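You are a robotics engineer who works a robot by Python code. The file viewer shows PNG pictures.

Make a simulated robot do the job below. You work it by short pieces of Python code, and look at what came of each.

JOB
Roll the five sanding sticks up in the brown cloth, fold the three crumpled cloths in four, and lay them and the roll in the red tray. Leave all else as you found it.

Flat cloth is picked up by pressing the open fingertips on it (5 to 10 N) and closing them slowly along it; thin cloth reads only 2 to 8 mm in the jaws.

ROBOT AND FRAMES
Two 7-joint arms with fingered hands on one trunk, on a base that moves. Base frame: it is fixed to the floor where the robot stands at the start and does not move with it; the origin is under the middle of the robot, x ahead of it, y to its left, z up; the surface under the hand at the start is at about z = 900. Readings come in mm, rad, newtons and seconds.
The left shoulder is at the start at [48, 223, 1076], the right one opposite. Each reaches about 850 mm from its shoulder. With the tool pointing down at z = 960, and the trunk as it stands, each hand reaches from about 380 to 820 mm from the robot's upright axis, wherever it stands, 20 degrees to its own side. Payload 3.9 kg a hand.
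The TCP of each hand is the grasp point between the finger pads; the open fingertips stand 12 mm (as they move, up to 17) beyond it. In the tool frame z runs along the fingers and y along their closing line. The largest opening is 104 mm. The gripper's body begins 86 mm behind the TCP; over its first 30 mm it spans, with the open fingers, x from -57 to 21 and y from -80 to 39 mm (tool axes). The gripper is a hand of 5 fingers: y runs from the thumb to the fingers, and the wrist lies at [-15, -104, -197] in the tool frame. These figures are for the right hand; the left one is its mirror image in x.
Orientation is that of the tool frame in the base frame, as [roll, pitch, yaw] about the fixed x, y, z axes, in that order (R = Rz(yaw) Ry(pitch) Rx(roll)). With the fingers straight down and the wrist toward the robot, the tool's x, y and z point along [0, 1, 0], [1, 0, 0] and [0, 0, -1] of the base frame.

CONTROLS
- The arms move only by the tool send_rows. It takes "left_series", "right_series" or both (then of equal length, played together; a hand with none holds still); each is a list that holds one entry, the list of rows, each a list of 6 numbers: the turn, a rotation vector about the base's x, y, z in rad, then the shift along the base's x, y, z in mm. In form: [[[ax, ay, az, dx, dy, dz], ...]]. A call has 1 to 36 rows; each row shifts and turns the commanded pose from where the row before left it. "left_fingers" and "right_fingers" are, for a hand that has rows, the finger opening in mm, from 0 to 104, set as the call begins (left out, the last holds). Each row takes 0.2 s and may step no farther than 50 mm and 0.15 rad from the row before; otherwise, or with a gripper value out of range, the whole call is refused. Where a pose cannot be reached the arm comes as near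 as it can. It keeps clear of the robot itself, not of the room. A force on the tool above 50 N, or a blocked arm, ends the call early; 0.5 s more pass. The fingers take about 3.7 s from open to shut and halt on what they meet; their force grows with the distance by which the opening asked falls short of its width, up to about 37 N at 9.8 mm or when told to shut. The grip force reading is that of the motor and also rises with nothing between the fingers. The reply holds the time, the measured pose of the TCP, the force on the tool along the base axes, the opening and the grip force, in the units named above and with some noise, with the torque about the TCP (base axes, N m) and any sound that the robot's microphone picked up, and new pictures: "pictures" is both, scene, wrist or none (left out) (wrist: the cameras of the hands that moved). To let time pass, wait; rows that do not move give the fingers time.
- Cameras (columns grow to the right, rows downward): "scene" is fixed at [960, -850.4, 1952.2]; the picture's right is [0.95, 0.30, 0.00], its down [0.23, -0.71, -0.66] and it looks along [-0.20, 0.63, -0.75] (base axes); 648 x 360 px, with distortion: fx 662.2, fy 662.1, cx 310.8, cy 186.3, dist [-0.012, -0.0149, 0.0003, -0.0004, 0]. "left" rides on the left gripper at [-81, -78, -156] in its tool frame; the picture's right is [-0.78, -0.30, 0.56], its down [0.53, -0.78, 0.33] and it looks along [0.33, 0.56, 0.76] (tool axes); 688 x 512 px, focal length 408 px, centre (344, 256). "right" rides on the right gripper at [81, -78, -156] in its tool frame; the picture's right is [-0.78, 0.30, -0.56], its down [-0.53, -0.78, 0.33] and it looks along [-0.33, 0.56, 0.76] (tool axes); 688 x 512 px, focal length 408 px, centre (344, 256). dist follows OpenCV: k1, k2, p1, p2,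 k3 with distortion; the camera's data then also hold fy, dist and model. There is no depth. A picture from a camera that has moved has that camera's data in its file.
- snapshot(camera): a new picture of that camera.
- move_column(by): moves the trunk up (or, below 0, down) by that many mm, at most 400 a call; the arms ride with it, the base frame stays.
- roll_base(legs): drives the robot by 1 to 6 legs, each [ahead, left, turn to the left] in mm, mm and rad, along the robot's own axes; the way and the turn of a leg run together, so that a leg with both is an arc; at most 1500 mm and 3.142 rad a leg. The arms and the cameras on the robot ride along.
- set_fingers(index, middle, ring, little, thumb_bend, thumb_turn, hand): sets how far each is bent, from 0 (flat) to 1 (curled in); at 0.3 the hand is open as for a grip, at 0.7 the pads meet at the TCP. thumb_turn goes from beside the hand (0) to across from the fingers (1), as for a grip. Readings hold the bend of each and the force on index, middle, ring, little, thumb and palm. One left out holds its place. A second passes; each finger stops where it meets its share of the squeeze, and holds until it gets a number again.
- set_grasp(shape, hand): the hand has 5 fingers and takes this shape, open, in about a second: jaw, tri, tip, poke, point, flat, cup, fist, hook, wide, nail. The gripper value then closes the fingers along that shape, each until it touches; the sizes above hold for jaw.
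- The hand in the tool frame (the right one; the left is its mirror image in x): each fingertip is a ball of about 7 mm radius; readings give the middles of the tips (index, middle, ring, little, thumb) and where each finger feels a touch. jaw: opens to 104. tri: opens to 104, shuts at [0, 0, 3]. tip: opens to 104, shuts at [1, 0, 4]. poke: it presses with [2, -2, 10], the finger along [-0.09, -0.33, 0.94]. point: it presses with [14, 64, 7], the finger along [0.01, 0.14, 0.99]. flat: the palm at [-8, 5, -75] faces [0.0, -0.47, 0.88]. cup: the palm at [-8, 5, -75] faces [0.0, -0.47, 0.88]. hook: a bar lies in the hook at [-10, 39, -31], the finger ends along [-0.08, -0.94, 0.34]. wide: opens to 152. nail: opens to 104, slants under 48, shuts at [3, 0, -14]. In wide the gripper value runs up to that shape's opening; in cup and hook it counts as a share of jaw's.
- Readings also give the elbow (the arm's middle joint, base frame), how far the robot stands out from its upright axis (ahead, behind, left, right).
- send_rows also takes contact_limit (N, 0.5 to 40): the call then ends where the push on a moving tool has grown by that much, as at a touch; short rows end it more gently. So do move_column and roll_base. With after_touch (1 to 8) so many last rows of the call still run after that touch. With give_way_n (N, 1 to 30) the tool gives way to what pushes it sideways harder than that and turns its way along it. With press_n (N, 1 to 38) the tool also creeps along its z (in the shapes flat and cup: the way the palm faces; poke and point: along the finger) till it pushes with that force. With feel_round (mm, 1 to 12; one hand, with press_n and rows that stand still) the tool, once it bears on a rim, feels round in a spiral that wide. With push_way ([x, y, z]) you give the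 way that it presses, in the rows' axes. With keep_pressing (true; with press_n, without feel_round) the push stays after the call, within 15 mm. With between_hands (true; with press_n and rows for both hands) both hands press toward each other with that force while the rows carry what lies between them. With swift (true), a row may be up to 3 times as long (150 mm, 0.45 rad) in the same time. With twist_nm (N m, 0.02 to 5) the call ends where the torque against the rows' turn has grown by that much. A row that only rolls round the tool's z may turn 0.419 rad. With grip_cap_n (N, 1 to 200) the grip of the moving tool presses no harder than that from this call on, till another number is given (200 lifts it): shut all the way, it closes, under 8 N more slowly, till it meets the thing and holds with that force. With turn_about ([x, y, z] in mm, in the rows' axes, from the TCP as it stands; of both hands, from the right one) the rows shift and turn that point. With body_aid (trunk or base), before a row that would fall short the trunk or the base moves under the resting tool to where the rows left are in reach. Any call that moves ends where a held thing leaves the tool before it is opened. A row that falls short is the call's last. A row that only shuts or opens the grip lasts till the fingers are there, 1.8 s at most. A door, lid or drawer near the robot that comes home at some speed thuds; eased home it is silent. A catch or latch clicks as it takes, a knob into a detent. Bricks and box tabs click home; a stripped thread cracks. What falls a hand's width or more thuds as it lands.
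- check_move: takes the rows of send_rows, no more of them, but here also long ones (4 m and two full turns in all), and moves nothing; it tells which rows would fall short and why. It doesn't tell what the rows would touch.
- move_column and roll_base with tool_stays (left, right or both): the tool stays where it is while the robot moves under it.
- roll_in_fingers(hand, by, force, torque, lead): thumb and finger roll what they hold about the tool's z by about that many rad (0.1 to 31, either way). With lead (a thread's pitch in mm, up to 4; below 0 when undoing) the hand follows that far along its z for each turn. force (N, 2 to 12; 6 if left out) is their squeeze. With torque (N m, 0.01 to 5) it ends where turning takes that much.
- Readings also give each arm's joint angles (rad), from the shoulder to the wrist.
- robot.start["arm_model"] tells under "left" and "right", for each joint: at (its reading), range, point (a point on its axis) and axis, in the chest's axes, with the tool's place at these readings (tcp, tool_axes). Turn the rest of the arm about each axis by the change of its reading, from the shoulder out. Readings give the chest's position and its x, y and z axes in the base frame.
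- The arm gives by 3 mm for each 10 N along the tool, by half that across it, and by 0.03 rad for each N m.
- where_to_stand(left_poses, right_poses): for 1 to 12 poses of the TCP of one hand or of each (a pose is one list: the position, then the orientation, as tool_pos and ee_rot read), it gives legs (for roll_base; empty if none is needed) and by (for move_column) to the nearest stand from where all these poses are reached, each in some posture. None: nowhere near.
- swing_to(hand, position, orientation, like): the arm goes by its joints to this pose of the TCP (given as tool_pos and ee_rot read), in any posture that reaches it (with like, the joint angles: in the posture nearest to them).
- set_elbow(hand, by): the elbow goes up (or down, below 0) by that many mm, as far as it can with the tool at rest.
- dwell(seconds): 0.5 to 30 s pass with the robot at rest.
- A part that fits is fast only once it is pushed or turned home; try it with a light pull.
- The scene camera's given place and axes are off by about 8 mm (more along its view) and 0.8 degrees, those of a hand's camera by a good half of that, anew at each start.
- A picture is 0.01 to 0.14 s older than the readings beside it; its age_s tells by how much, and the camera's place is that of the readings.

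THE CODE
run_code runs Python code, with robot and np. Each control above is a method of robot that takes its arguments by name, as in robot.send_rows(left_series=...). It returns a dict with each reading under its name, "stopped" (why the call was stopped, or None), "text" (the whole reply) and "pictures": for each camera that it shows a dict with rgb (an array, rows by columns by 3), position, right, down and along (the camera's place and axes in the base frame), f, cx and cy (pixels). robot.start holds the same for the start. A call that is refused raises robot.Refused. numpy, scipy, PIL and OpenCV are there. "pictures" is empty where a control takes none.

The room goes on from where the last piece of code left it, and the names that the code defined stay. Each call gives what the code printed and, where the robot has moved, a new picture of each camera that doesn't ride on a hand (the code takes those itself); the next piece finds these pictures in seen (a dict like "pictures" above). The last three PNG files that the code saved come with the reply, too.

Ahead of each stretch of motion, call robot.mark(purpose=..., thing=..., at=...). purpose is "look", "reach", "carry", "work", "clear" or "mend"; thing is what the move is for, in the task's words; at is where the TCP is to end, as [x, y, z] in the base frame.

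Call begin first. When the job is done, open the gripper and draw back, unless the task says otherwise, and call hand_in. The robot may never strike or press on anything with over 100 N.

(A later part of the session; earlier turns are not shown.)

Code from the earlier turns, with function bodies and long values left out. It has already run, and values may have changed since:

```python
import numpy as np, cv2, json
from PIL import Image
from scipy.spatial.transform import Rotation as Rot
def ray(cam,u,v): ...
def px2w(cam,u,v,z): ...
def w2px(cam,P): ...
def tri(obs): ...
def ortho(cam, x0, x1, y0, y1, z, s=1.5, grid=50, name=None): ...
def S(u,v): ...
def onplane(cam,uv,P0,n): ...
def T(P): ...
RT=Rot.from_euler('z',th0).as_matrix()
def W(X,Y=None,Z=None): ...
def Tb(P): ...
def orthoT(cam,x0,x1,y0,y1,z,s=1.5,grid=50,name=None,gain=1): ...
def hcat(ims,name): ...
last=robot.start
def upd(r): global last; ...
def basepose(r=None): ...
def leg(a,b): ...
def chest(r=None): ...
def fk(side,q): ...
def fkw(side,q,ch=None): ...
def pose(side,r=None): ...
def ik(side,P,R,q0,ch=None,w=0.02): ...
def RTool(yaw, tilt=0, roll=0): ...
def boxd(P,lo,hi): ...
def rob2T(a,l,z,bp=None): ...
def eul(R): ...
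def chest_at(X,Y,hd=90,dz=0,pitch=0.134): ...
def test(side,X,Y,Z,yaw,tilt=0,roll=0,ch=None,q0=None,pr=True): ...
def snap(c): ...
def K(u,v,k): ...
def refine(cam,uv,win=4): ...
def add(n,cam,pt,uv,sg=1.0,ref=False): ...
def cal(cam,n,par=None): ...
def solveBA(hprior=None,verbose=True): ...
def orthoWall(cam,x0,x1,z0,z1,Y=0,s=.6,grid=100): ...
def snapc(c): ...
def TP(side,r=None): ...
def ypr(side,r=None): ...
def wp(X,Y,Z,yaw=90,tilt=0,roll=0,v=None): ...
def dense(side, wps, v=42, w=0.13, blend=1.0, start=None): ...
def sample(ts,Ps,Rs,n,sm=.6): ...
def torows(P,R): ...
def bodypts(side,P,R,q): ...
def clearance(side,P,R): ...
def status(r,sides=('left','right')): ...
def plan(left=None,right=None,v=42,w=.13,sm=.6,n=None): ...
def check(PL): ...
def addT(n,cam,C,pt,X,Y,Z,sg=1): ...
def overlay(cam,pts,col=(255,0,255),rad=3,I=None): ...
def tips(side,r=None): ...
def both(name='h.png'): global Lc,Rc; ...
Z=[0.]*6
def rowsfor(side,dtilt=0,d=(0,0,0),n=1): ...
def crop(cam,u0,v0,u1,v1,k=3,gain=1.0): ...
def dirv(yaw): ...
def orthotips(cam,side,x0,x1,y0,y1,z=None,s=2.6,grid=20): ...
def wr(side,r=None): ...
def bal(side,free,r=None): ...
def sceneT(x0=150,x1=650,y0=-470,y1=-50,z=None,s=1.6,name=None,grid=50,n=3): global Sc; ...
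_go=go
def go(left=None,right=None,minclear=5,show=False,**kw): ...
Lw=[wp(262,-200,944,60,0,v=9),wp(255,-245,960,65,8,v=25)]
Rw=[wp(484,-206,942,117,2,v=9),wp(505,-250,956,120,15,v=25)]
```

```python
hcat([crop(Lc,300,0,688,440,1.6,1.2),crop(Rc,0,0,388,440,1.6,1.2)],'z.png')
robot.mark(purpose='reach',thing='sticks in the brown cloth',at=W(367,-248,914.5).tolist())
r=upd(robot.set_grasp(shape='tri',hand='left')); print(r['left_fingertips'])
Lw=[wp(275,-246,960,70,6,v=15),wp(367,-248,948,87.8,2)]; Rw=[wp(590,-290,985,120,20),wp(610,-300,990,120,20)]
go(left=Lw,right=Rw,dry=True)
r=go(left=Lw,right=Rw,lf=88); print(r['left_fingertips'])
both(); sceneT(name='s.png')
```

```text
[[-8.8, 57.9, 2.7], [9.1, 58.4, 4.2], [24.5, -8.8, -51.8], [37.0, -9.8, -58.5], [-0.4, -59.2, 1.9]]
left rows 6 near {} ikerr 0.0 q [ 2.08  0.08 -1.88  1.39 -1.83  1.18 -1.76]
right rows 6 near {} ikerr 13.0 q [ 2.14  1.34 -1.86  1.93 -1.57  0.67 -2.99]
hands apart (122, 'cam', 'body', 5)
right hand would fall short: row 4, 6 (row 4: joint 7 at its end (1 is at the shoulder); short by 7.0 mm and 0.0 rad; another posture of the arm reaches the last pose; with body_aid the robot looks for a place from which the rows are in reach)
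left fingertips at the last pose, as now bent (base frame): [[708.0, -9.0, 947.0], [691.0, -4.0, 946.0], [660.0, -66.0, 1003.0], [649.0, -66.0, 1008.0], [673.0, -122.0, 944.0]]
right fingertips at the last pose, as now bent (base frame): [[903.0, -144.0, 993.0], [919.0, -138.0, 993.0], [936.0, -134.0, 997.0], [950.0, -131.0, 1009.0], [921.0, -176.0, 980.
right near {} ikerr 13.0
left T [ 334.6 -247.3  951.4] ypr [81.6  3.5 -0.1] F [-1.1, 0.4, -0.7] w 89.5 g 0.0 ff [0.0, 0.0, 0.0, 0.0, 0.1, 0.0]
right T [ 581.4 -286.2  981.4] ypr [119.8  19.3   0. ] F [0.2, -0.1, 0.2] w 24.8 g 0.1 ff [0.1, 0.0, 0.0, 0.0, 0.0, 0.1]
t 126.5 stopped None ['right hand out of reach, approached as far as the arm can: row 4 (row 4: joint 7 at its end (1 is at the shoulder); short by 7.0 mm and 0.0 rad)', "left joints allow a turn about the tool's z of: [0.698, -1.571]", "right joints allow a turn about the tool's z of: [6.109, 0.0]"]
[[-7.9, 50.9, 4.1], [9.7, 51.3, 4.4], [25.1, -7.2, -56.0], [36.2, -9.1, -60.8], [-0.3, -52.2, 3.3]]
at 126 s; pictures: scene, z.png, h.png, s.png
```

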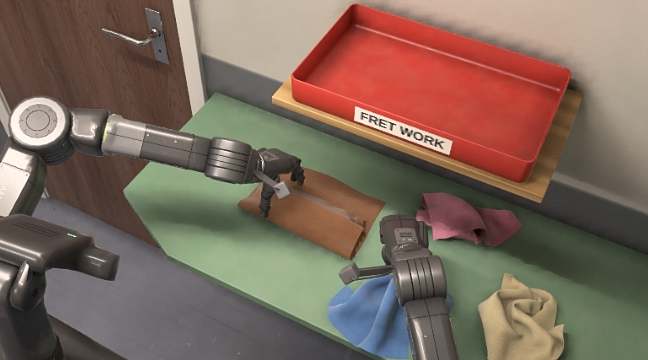

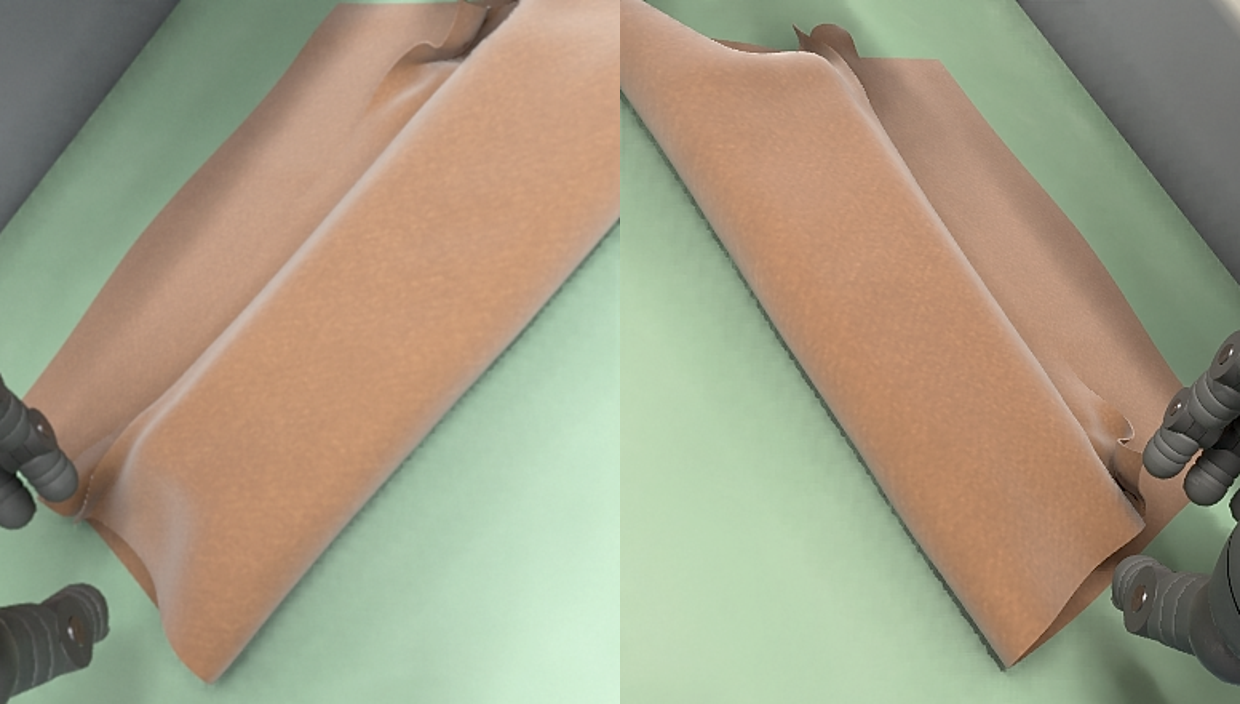

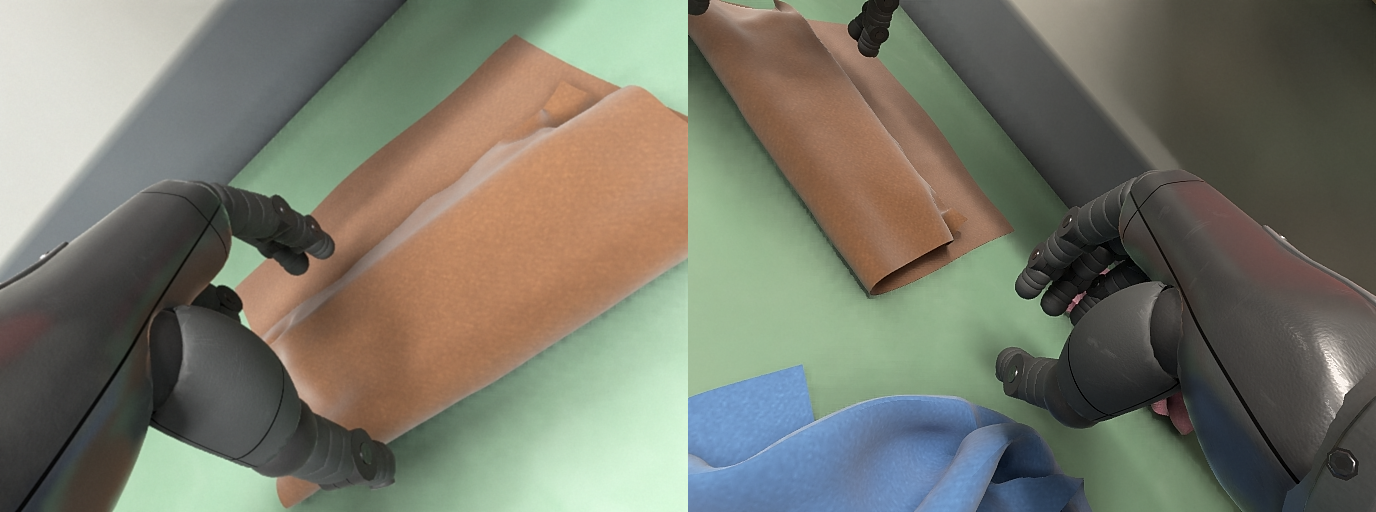

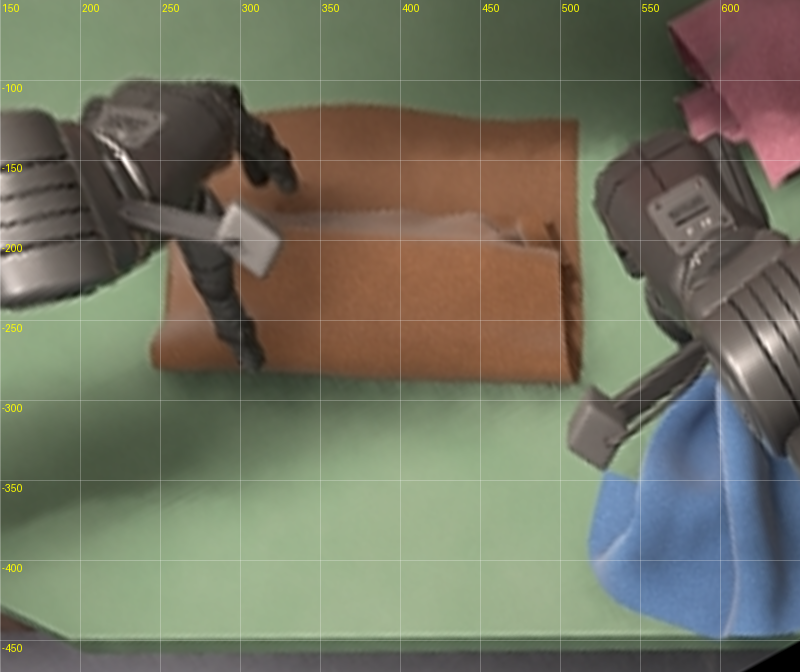

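```python
r=go(left=[wp(360,-239,945,87,2,v=18),wp(367,-238,914.5,87.8,1.5,v=12)],lf=104,sm=.4)
l20=snapc('left')
robot.mark(purpose='work',thing='sticks in the brown cloth',at=W(367,-258,914).tolist())
r=go(left=[wp(366.3,-258,914,87.8,2)],lf=0,grip_cap_n=10,n=10,sm=.2,hold=4); print(r['left_fingertips'])
both(); sceneT(name='s.png'); Image.fromarray(l20['rgb']).save('z.png')
```

```text
left T [ 367.1 -237.3  914.9] ypr [87.5  1.7  0.3] F [-0.9, 0.4, -0.1] w 95.1 g 0.1 ff [0.0, 0.1, 0.0, 0.1, 0.0, 0.1]
t 128.1 stopped None ["left joints allow a turn about the tool's z of: [0.873, -1.047]"]
left T [ 366.  -258.1  915.4] ypr [87.9  1.8 -0.2] F [-0.5, 1.8, 2.6] w 51.4 g 10.0 ff [0.3, 0.2, 0.1, 0.1, 1.1, 0.0]
t 134.8 stopped None ["left joints allow a turn about the tool's z of: [0.873, -1.222]"]
[[-7.8, 24.7, 3.9], [9.2, 24.5, 3.8], [25.2, -4.0, -64.9], [37.2, -5.5, -69.6], [-0.1, -45.5, 3.0]]
at 135 s; pictures: scene, h.png, s.png, z.png
```

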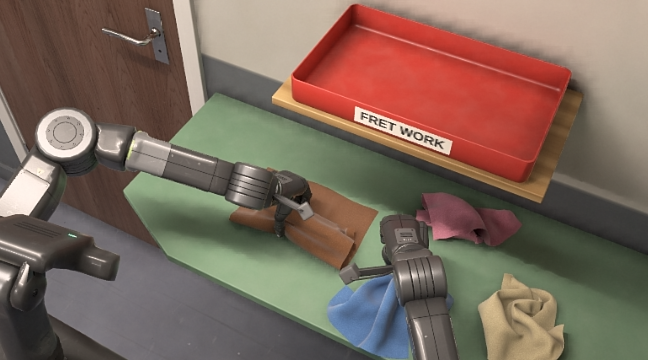

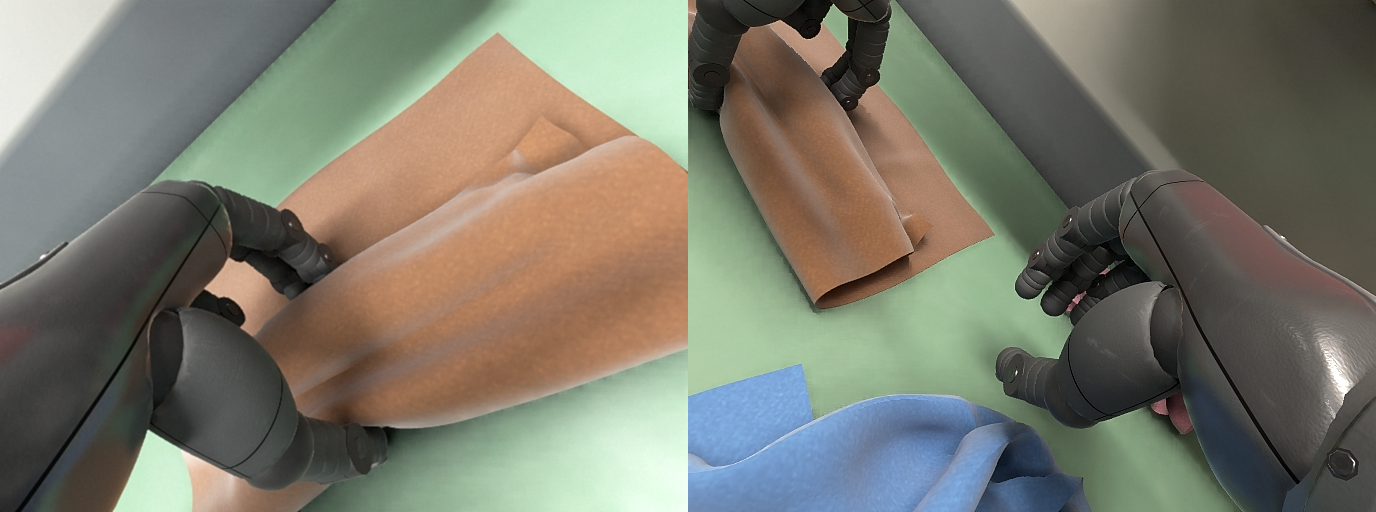

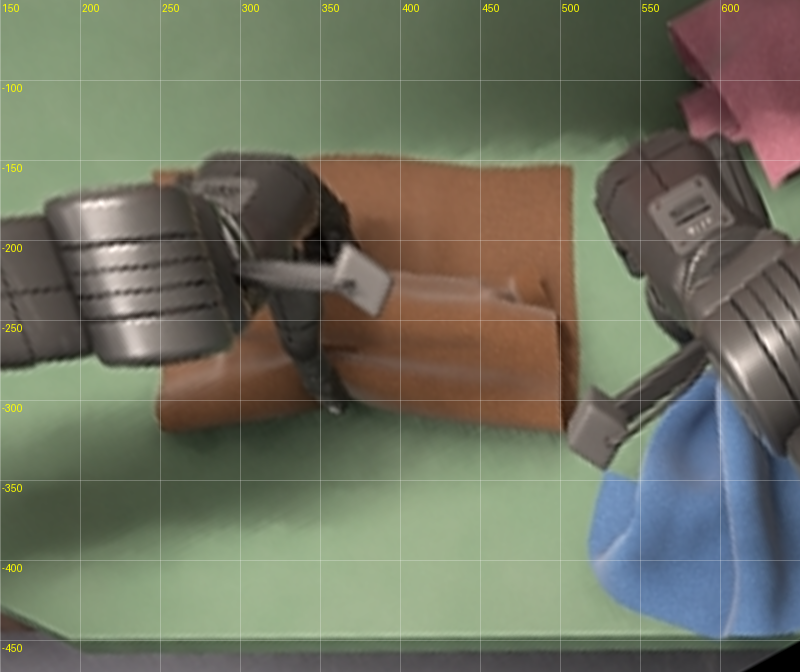

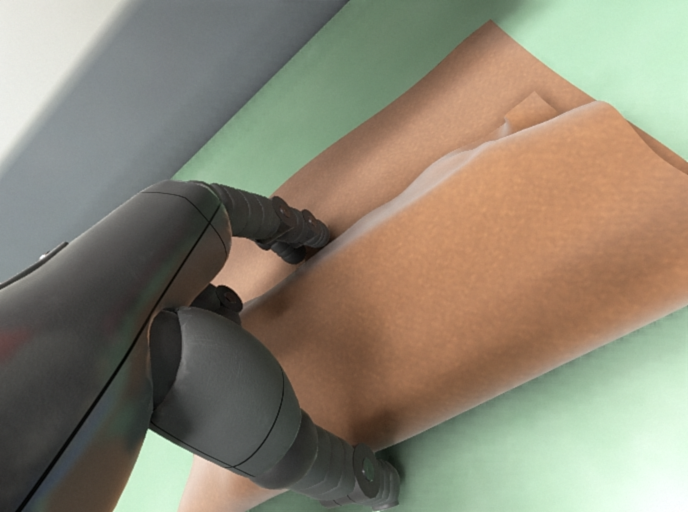

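```python
for a in [(380,-163,912,110,0,30),(380,-163,912,115,0,28),(380,-163,912,105,0,35),(380,-163,912,100,10,35),(385,-163,912,110,10,32)]:
    q,e,er=test('right',*a)
    b=bodypts('right',W(*a[:3]),RTool(*a[3:]),q); bl=bodypts('left',*pose('left'),np.array(last['left_joint angles']))
    print('  ',sorted((round(float(np.linalg.norm(x[0]-y[0])-x[1]-y[1])),k1,k2) for k1,x in bl.items() for k2,y in b.items())[:3])
Rw=[wp(480,-200,960,108,8,25),wp(400,-165,935,108,3,32,v=25),wp(382,-163,916,108,3,32,v=12)]
go(right=Rw,dry=True)
```

```text
right (380, -163, 912, 110, 0, 30) [ 1.54  0.44 -1.21  1.02 -1.5   1.   -2.87] err 0.0 0.0 elbow [ 653. -492. 1033.] wrist [ 521. -223. 1075.]
   [(20, 'body', 'cam'), (42, 'mid', 'cam'), (43, 'cam', 'fore25')]
right (380, -163, 912, 115, 0, 28) [ 1.51  0.39 -1.1   0.96 -1.55  1.09 -2.99] err 0.6 0.006 elbow [ 638. -488. 1024.] wrist [ 519. -214. 1079.]
   [(20, 'body', 'cam'), (42, 'cam', 'fore25'), (42, 'mid', 'cam')]
right (380, -163, 912, 105, 0, 35) [ 1.51  0.48 -1.21  1.08 -1.5   0.93 -2.75] err 0.0 0.0 elbow [ 665. -499. 1025.] wrist [ 528. -231. 1065.]
   [(25, 'body', 'cam'), (47, 'mid', 'cam'), (49, 'cam', 'fore25')]
right (380, -163, 912, 100, 10, 35) [ 1.44  0.58 -1.22  1.31 -1.72  0.71 -2.54] err 0.0 0.0 elbow [ 695. -518. 1009.] wrist [ 526. -269. 1045.]
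   [(5, 'body', 'cam'), (18, 'cam', 'cam'), (21, 'mid', 'cam')]
right (385, -163, 912, 110, 10, 32) [ 1.45  0.54 -1.18  1.17 -1.5   0.81 -2.92] err 0.0 0.0 elbow [ 682. -510. 1011.] wrist [ 540. -246. 1051.]
   [(17, 'body', 'cam'), (21, 'cam', 'cam'), (35, 'mid', 'cam')]
right rows 12 near {} ikerr 0.0 q [ 1.52  0.49 -1.22  1.1  -1.5   0.92 -2.82]
hands apart (21, 'body', 'cam', 11)
every row is in reach
right fingertips at the last pose, as now bent (base frame): [[708.0, 35.0, 917.0], [722.0, 38.0, 908.0], [738.0, 40.0, 903.0], [756.0, 44.0, 905.0], [718.0, -2.0, 913.0]]
at 135 s; pictures: scene
```

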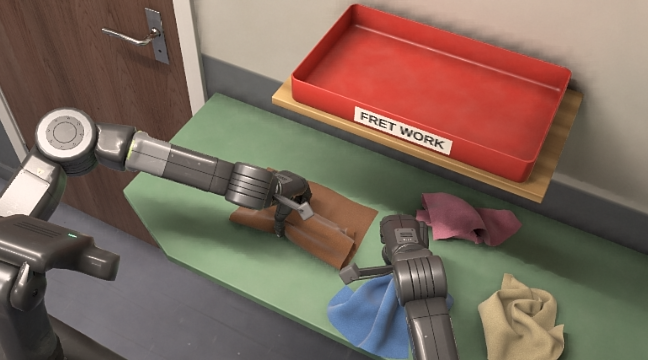

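```python
robot.mark(purpose='reach',thing='far end of the brown cloth',at=W(382,-163,911).tolist())
r=upd(robot.set_grasp(shape='poke',hand='right')); print(r['right_fingertips'])
Rw=[wp(530,-215,968,108,10,15),wp(470,-168,945,108,3,26),wp(390,-162,930,110,0,27,v=25),wp(385,-162,916,110,0,27,v=8)]
go(right=Rw,dry=True)
```

```text
[[1.6, 2.9, 3.8], [-9.0, -2.9, -43.8], [-25.8, -8.1, -49.0], [-38.1, -9.0, -56.2], [12.4, 0.4, -37.8]]
right rows 12 near {'shelf': (36, 'wrist', 5)} ikerr 0.0 q [ 1.57  0.45 -1.24  1.03 -1.53  1.01 -2.85]
hands apart (19, 'body', 'cam', 11)
every row is in reach
right fingertips at the last pose, as now bent (base frame): [[716.0, 19.0, 913.0], [749.0, 19.0, 952.0], [766.0, 18.0, 950.0], [781.0, 19.0, 951.0], [730.0, 20.0, 955.0]]
at 137 s; pictures: scene
```

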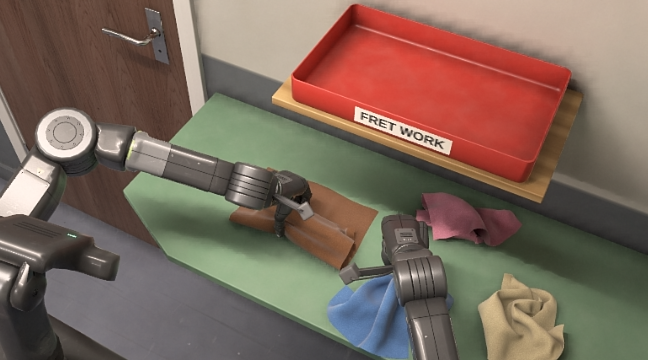

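```python
Rw=[wp(530,-215,968,108,10,15),wp(470,-168,945,108,3,26),wp(388,-164,930,110,0,27,v=25),wp(384,-164,915,110,0,27,v=8)]
r=go(right=Rw)
robot.mark(purpose='work',thing='brown cloth',at=W(384,-164,911).tolist())
r=upd(robot.send_rows(right_series=[[Z]*3],press_n=5,keep_pressing=True)); status(r)
print(Tb(tips('right')).round())
both(); sceneT(name='s.png')
```

```text
right T [ 384.3 -163.4  914.6] ypr [1.101e+02 1.000e-01 2.690e+01] F [0.1, -0.1, 0.0] w 0.0 g 0.0 ff [0.0, 0.0, 0.0, 0.0, 0.1, 0.1]
t 139.9 stopped None ["right joints allow a turn about the tool's z of: [1.396, 0.0]"]
left T [ 366.  -258.4  915.7] ypr [87.9  1.8 -0.2] F [-0.8, 1.3, 3.0] w 51.4 g 10.0 ff [0.3, 0.3, 0.1, 0.0, 1.1, 0.0]
right T [ 382.9 -166.1  910. ] ypr [110.1   0.2  26.9] F [0.5, 0.1, 1.6] w 0.0 g 0.0 ff [1.5, 0.1, 0.1, 0.1, 0.1, 0.0]
t 140.9 stopped None ["right joints allow a turn about the tool's z of: [1.571, 0.0]"]
[[ 379. -168.  909.]
 [ 412. -159.  948.]
 [ 430. -157.  948.]
 [ 443. -153.  948.]
 [ 396. -165.  950.]]
at 141 s; pictures: scene, h.png, s.png
```

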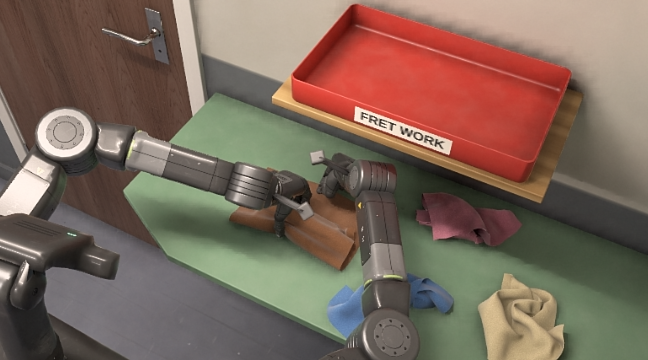

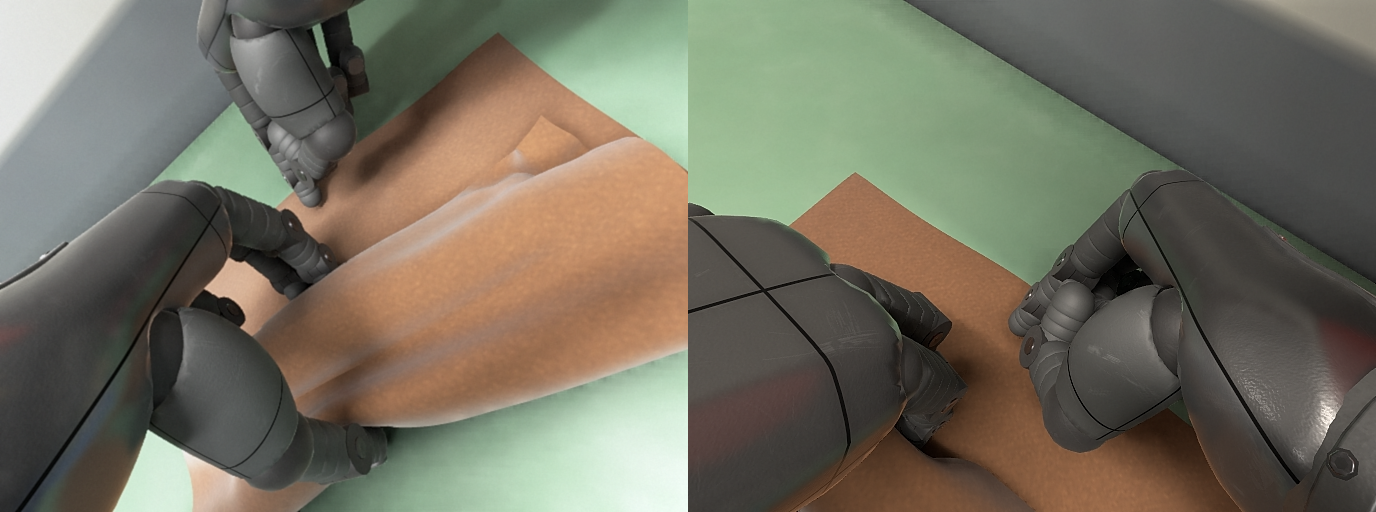

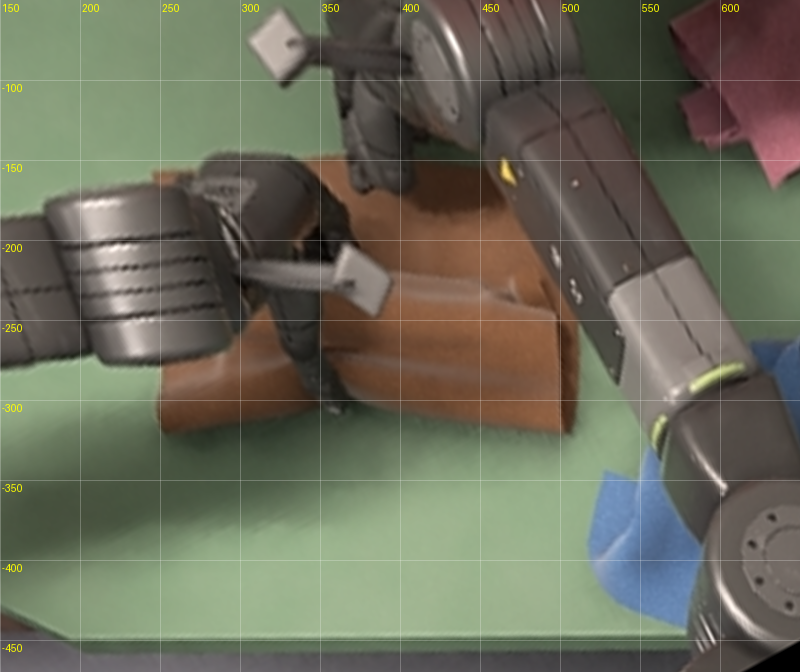

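```python
print(last['left_bend'])
r=upd(robot.set_fingers(thumb_bend=0.25,hand='left')); status(r); print(r['left_fingertips'])
robot.mark(purpose='work',thing='sticks in the brown cloth',at=W(365,-302,916).tolist())
r=go(left=[wp(366,-262,916.5,87.8,2,v=3),wp(365,-302,916.5,87.8,2,v=5)],sm=.3,contact_limit=3); status(r,['right']); print(r['left_fingertips'])
both(); sceneT(name='s.png')
```

```text
[0.56, 0.56, 1.0, 1.0, 0.45, 1.0]
left T [ 365.9 -258.5  914.2] ypr [87.9  1.7 -0.1] F [-1.2, 0.7, -0.6] w 73.2 g 0.0 ff [0.1, 0.0, 0.0, 0.1, 0.0, 0.1]
right T [ 382.7 -167.5  910.2] ypr [110.    0.4  26.9] F [1.0, 0.3, 5.5] w 0.0 g 0.0 ff [5.2, 0.1, 0.1, 0.0, 0.0, 0.0]
t 142.2 stopped None []
[[-9.4, 24.5, 4.1], [9.7, 25.7, 4.1], [25.2, -4.0, -64.9], [36.4, -5.6, -69.5], [3.5, -62.0, -0.2]]
left T [ 365.4 -302.3  916.3] ypr [87.9  1.8 -0.1] F [-0.9, 0.9, -0.3] w 73.6 g 0.0 ff [0.0, 0.1, 0.1, 0.0, 0.0, 0.0]
t 144.8 stopped None ["left joints allow a turn about the tool's z of: [1.047, -1.571]"]
right T [ 382.7 -167.6  910.2] ypr [110.    0.4  26.9] F [0.7, 0.2, 5.6] w 0.0 g 0.0 ff [5.2, 0.0, 0.0, 0.1, 0.0, 0.0]
t 144.8 stopped None ["left joints allow a turn about the tool's z of: [1.047, -1.571]"]
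[[-9.4, 24.5, 4.1], [9.7, 25.7, 4.1], [25.2, -4.0, -64.9], [36.4, -5.6, -69.5], [4.6, -63.2, -0.1]]
at 145 s; pictures: scene, h.png, s.png
```

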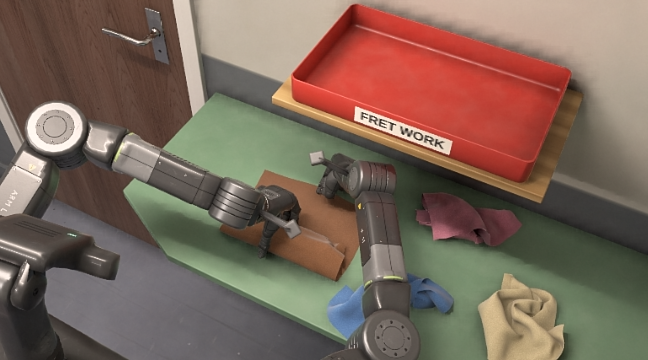

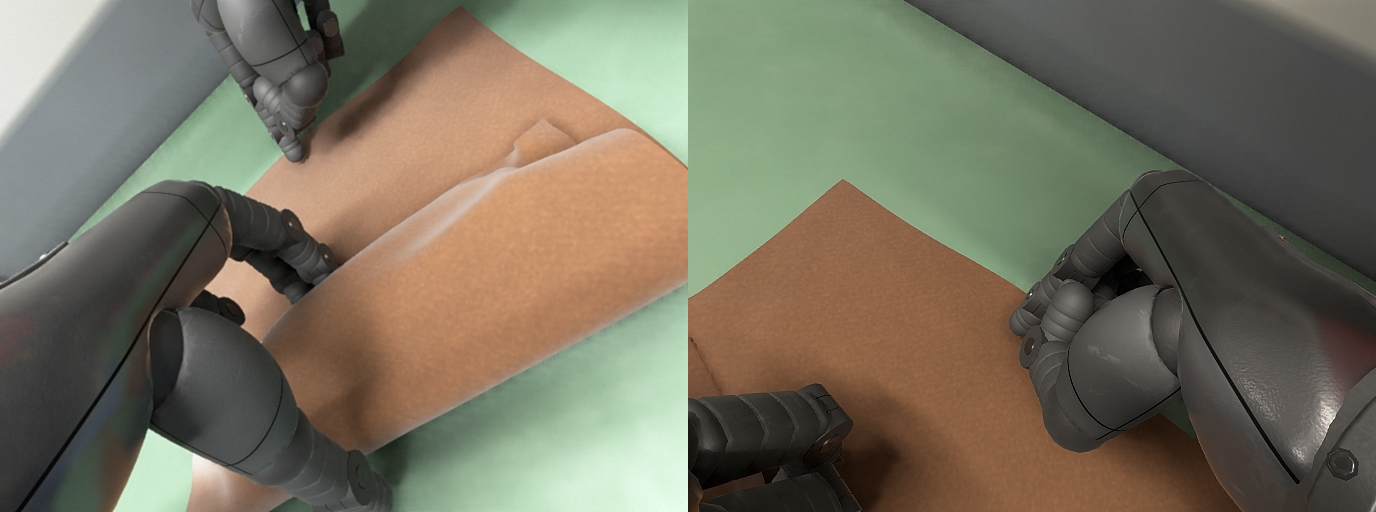

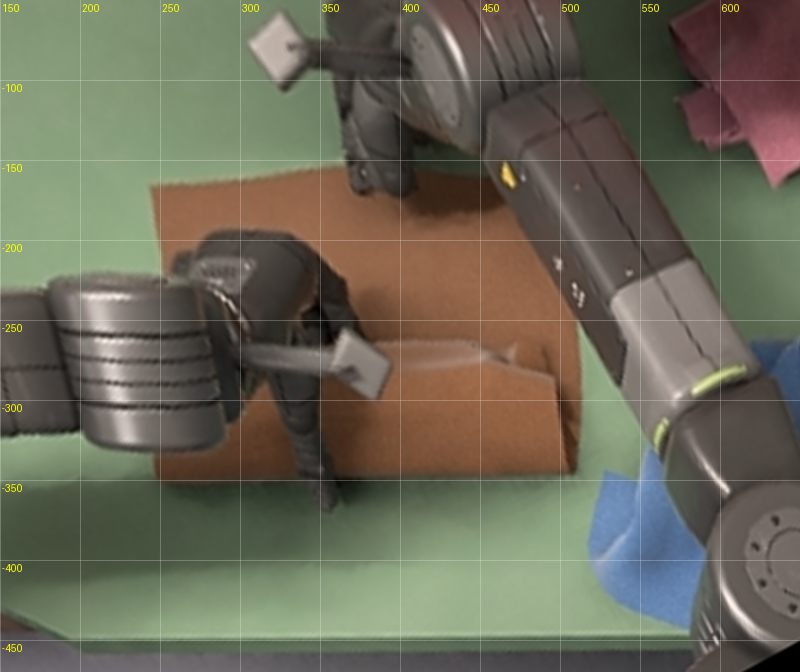

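```python
r=go(left=[wp(365,-326,916,88.5,2,v=4)],sm=.3,contact_limit=2); status(r,['right']); print(r['left_fingertips'])
both(); sceneT(name='s.png')
```

```text
left T [ 365.3 -325.2  916.2] ypr [88.5  2.4 -0.2] F [-1.0, 1.3, 0.1] w 74.2 g 0.1 ff [0.1, 0.0, 0.1, 0.1, 0.0, 0.0]
t 146.5 stopped None ["left joints allow a turn about the tool's z of: [1.047, -1.745]"]
right T [ 382.7 -167.6  910.2] ypr [110.    0.4  26.9] F [0.7, 0.3, 5.5] w 0.0 g 0.0 ff [4.9, 0.0, 0.0, 0.1, 0.0, 0.0]
t 146.5 stopped None ["left joints allow a turn about the tool's z of: [1.047, -1.745]"]
[[-9.3, 25.8, 4.0], [9.7, 25.7, 4.1], [25.2, -4.0, -64.9], [36.4, -5.6, -69.5], [4.6, -63.2, -0.1]]
at 147 s; pictures: scene, h.png, s.png
```

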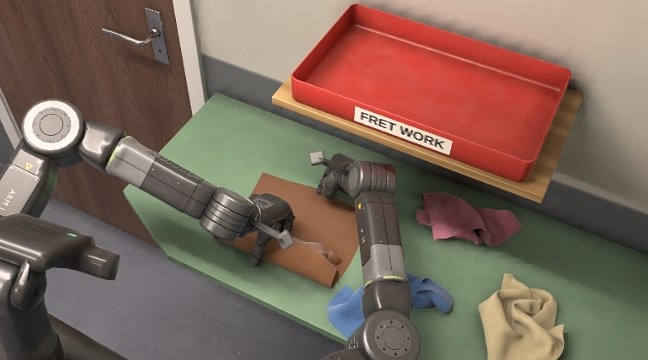

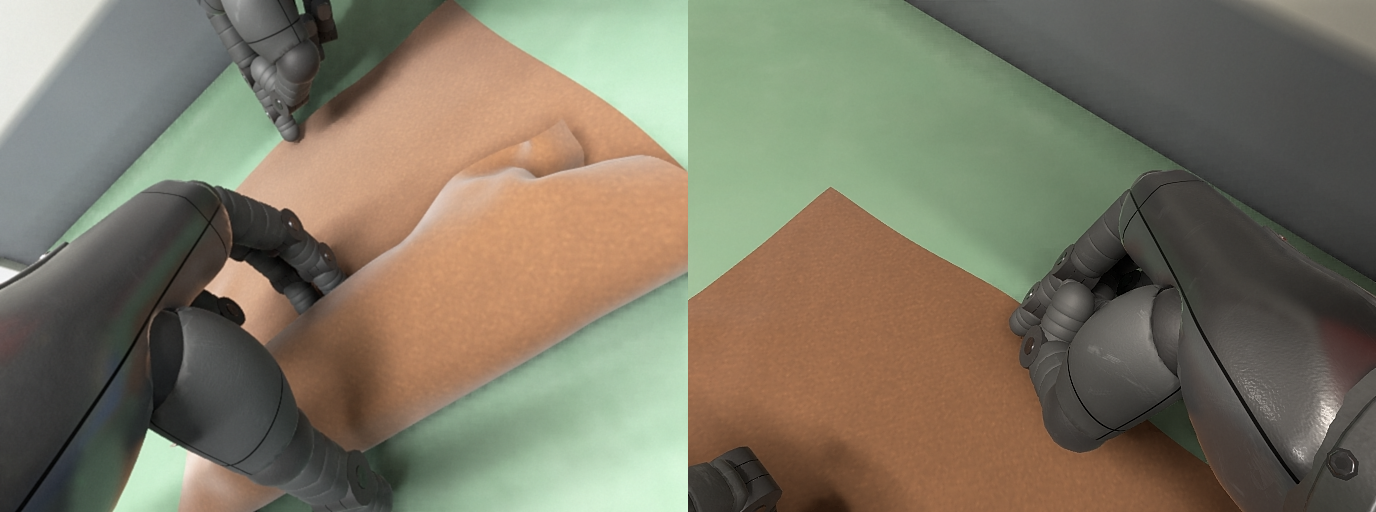

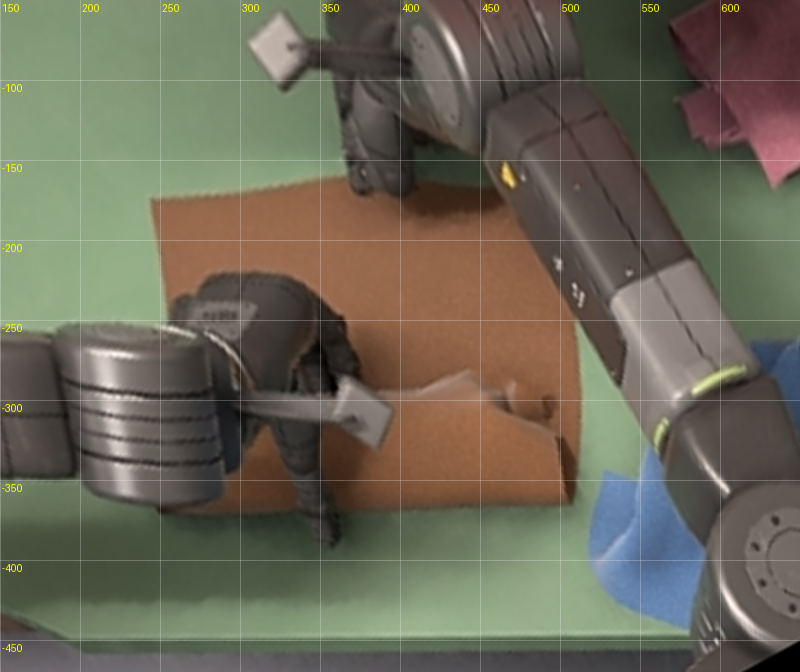

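```python
hcat([crop(Lc,240,90,688,420,2.2,1.1)],'z.png')
crop(Sc,210,160,380,300,7).save('s.png')
crop(Rc,0,380,260,512,4,1.5).save('z2.png')
```

```text
at 147 s; pictures: z.png, s.png, z2.png
```

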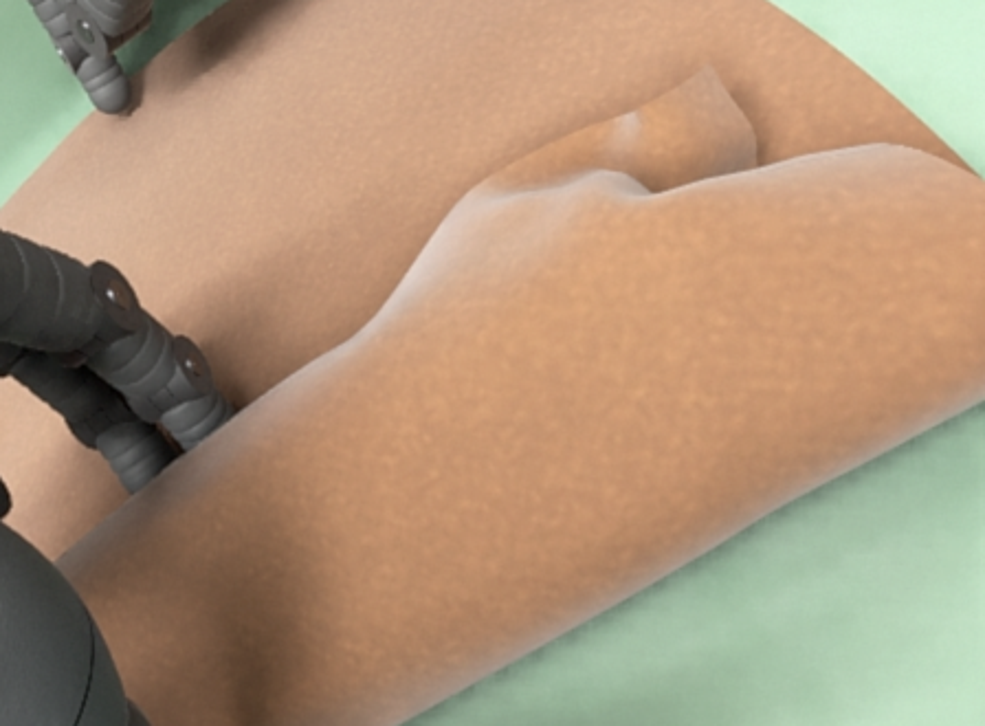

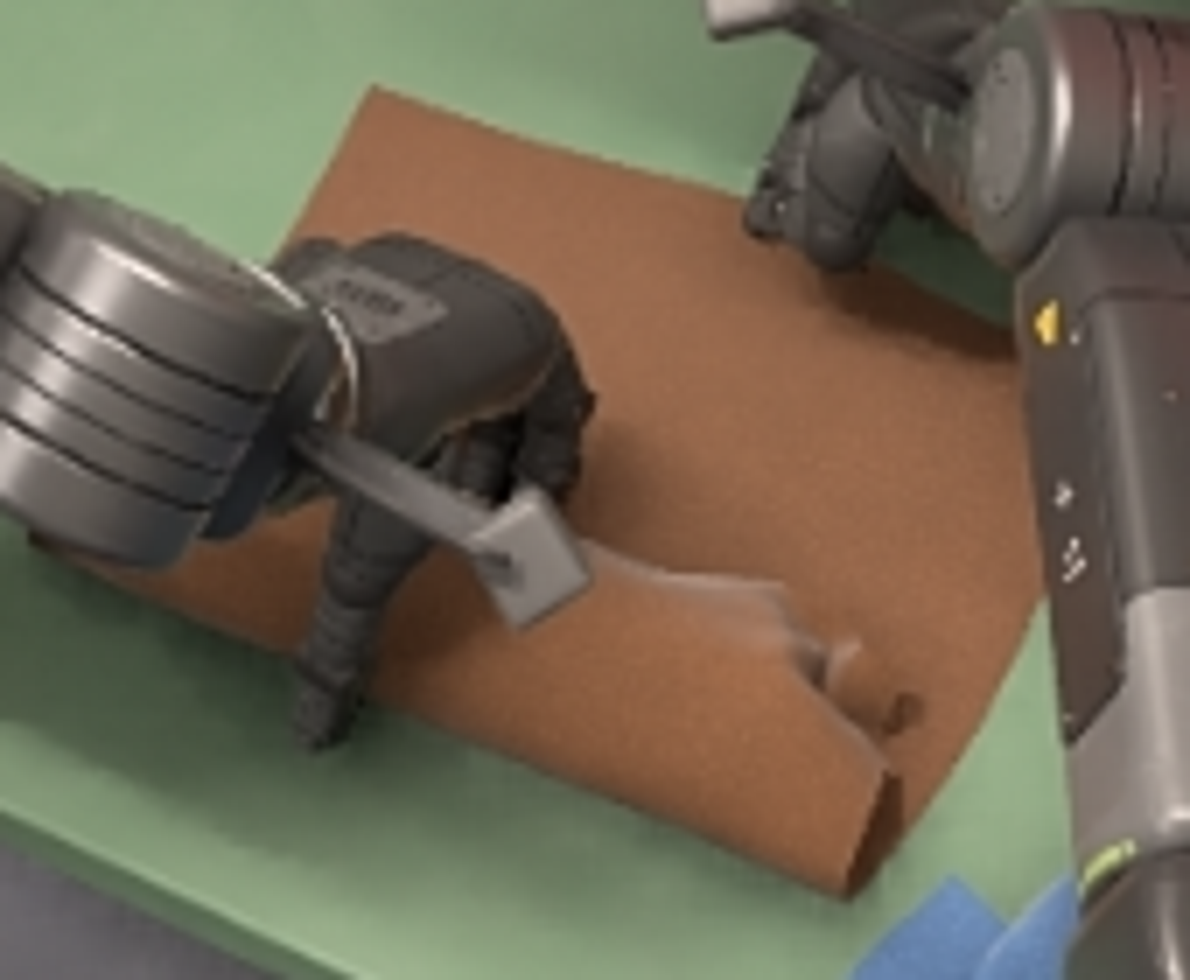

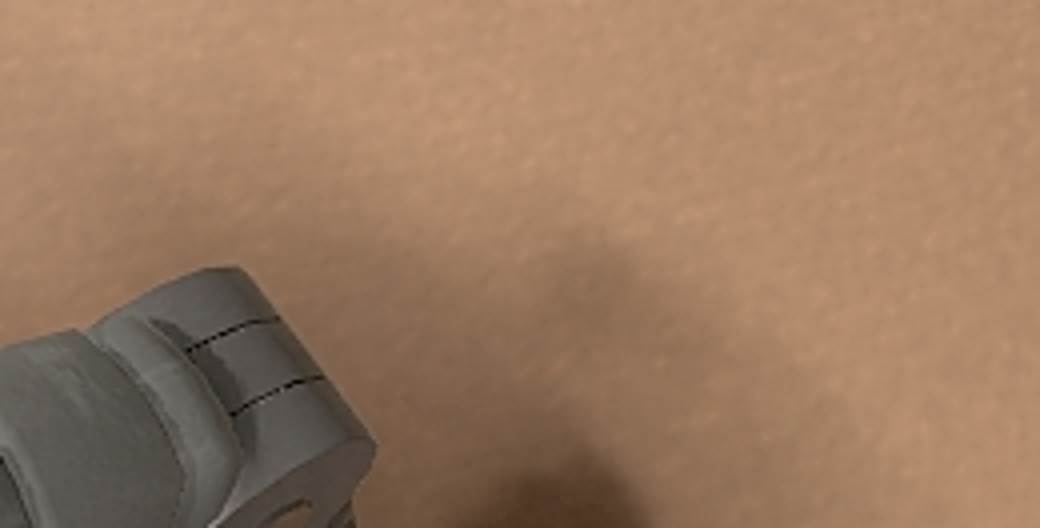

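```python
r=upd(robot.set_fingers(thumb_bend=0.7,hand='left')); status(r,['left']); print(r['left_fingertips'],r['left_bend'])
def about(side,pivT,dtilt,shift=(0,0,0),v=None,base=None):
    p,R=base or pose(side); ax=R[:,0].copy(); ax[2]=0; ax/=np.linalg.norm(ax)
    Q=Rot.from_rotvec(-ax*np.radians(dtilt)).as_matrix(); c=W(pivT)
    return (c+Q@(p-c)+RT@np.array(shift,float),Q@R,v)
th=Tb(tips('left'))[4]; print(th)
b0=pose('left')
Lw=[about('left',th,13,(0,0,1),base=b0),about('left',th,26,(0,0,2),base=b0)]
go(left=Lw,dry=True)
```

```text
left T [ 365.5 -325.2  917. ] ypr [88.4  2.4 -0.2] F [-1.3, 1.1, 1.9] w 56.7 g 0.9 ff [0.2, 0.3, 0.0, 0.0, 0.5, 0.0]
t 147.8 stopped None []
[[-8.9, 30.1, 4.7], [9.4, 30.0, 5.1], [25.2, -4.0, -64.9], [36.4, -5.6, -69.5], [0.7, -40.9, 6.0]] [0.51, 0.52, 1.0, 1.0, 0.33, 1.0]
[ 363.69507548 -365.7511672   909.30180158]
left rows 6 near {} ikerr 0.0 q [ 2.16  0.05 -2.02  1.99 -2.41  1.47 -1.02]
hands apart (54, 'body', 'cam', 0)
every row is in reach
left fingertips at the last pose, as now bent (base frame): [[684.0, -120.0, 945.0], [667.0, -115.0, 945.0], [637.0, -175.0, 990.0], [625.0, -176.0, 993.0], [659.0, -177.0, 911.0]]
at 148 s; pictures: scene
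```

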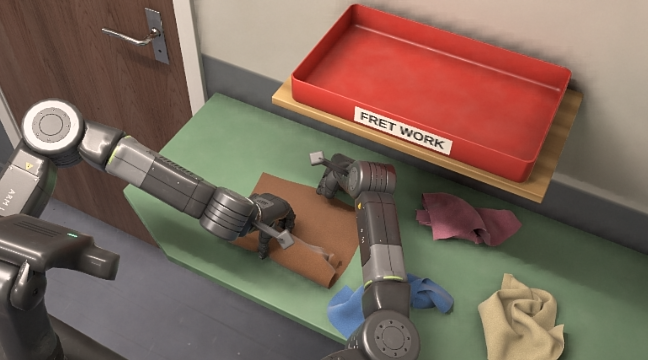

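```python
r=upd(robot.send_rows(left_series=[[Z]*4],left_fingers=0,grip_cap_n=9)); status(r,['left']); print(r['left_fingertips'],r['left_bend'])
th=Tb(tips('left'))[4]; b0=pose('left')
robot.mark(purpose='work',thing='sticks in the brown cloth',at=W(365,-330,935).tolist())
r=go(left=[about('left',th,13,(0,0,1),base=b0),about('left',th,26,(0,0,2),base=b0)],w=.09); print(r['left_fingertips'])
both(); crop(snapc('scene'),210,160,380,300,6).save('s.png')
```

```text
left T [ 365.5 -325.2  916.4] ypr [88.4  2.4 -0.2] F [-1.1, 1.1, 0.7] w 62.8 g 9.0 ff [0.1, 0.3, 0.0, 0.0, 0.2, 0.0]
t 152.8 stopped None ["left joints allow a turn about the tool's z of: [1.047, -1.745]"]
[[-7.9, 24.8, 3.6], [9.2, 24.5, 3.3], [24.9, -6.4, -64.1], [36.9, -6.0, -70.8], [-0.7, -46.6, 4.2]] [0.56, 0.57, 1.0, 1.0, 0.35, 0.99]
left T [ 365.7 -333.4  937. ] ypr [88.2 28.1  0. ] F [-1.5, 0.5, -0.6] w 27.0 g 0.0 ff [0.0, 0.0, 0.0, 0.1, 0.0, 0.0]
t 155.2 stopped stopped in row 8 (left hand): the held thing left the tool; the commanded pose is now the measured one ["left joints allow a turn about the tool's z of: [1.92, -5.236]", 'stopped in row 8 (left hand): the held thing left the tool; the commanded pose is now the measured one']
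[[-9.3, 12.7, 3.4], [8.8, 15.2, 3.4], [24.9, -7.1, -58.8], [36.0, -8.2, -65.3], [0.1, -27.2, 3.3]]
at 157 s; pictures: scene, h.png, s.png
```

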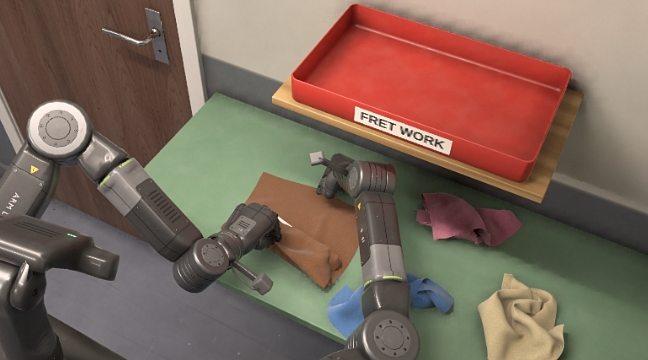

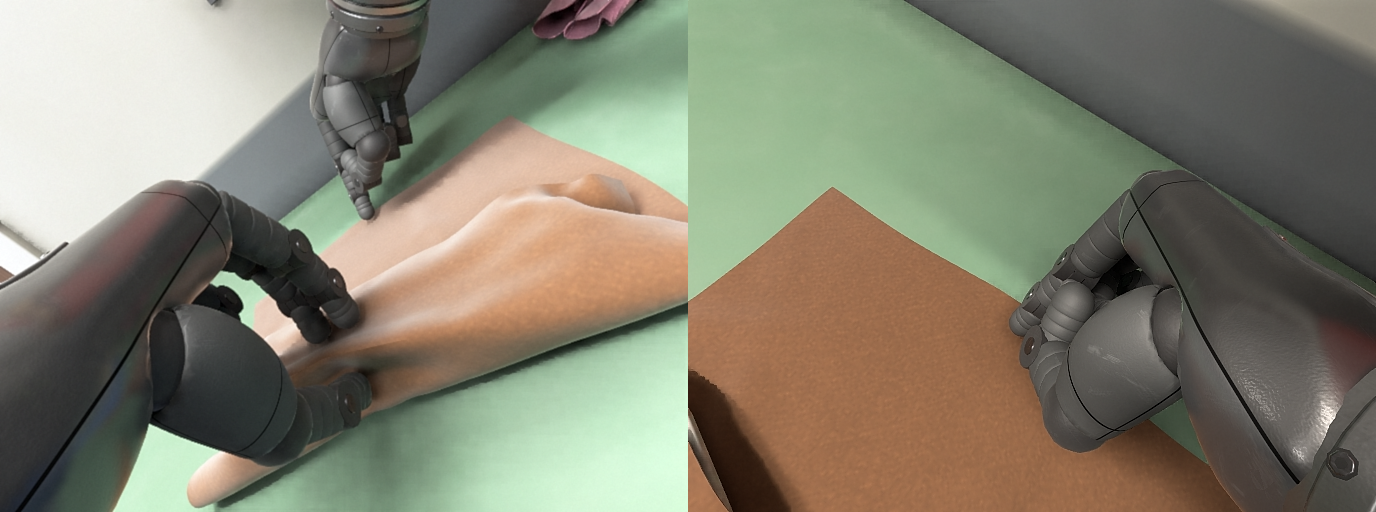

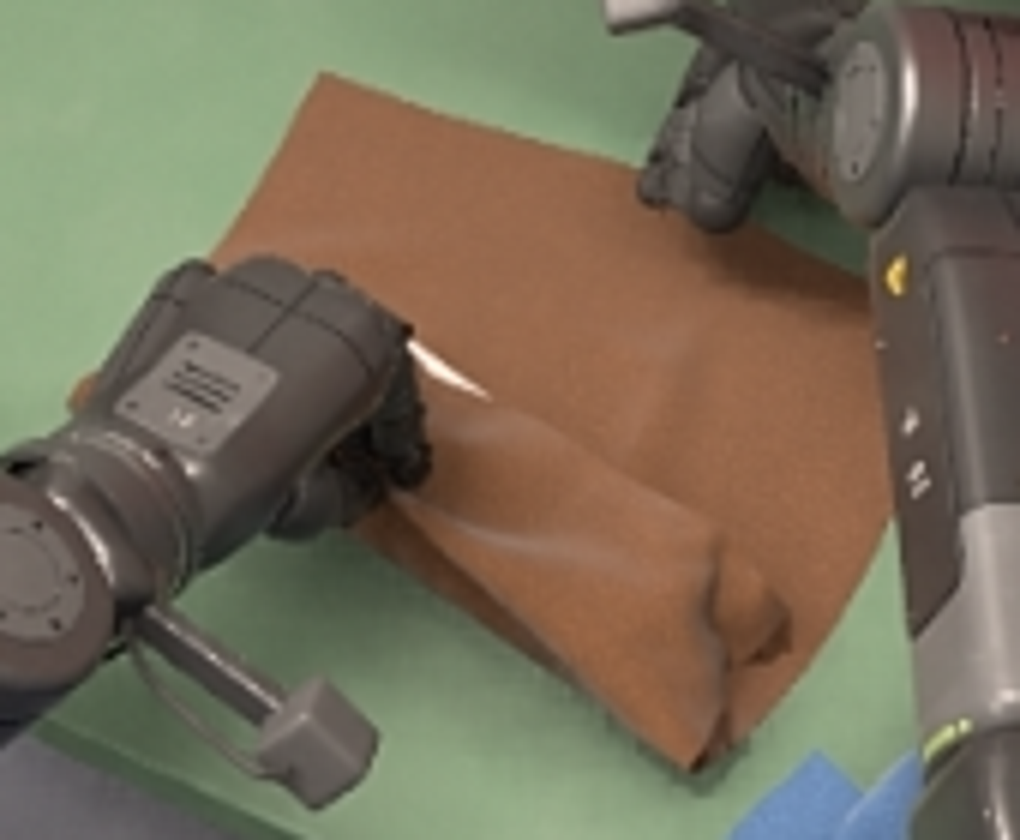

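```python
sceneT(200,560,-420,-140,915,2.6,'s.png',20)
hcat([crop(Lc,170,150,688,512,2.2,1.0)],'z.png')
orthoT(Lc,200,560,-420,-140,915,2.6,20,'o1.png'); print(Tb(tips('left')).round())
```

```text
[[ 375. -321.  940.]
 [ 357. -318.  941.]
 [ 340. -367.  986.]
 [ 329. -370.  991.]
 [ 365. -356.  921.]]
at 157 s; pictures: s.png, z.png, o1.png
```

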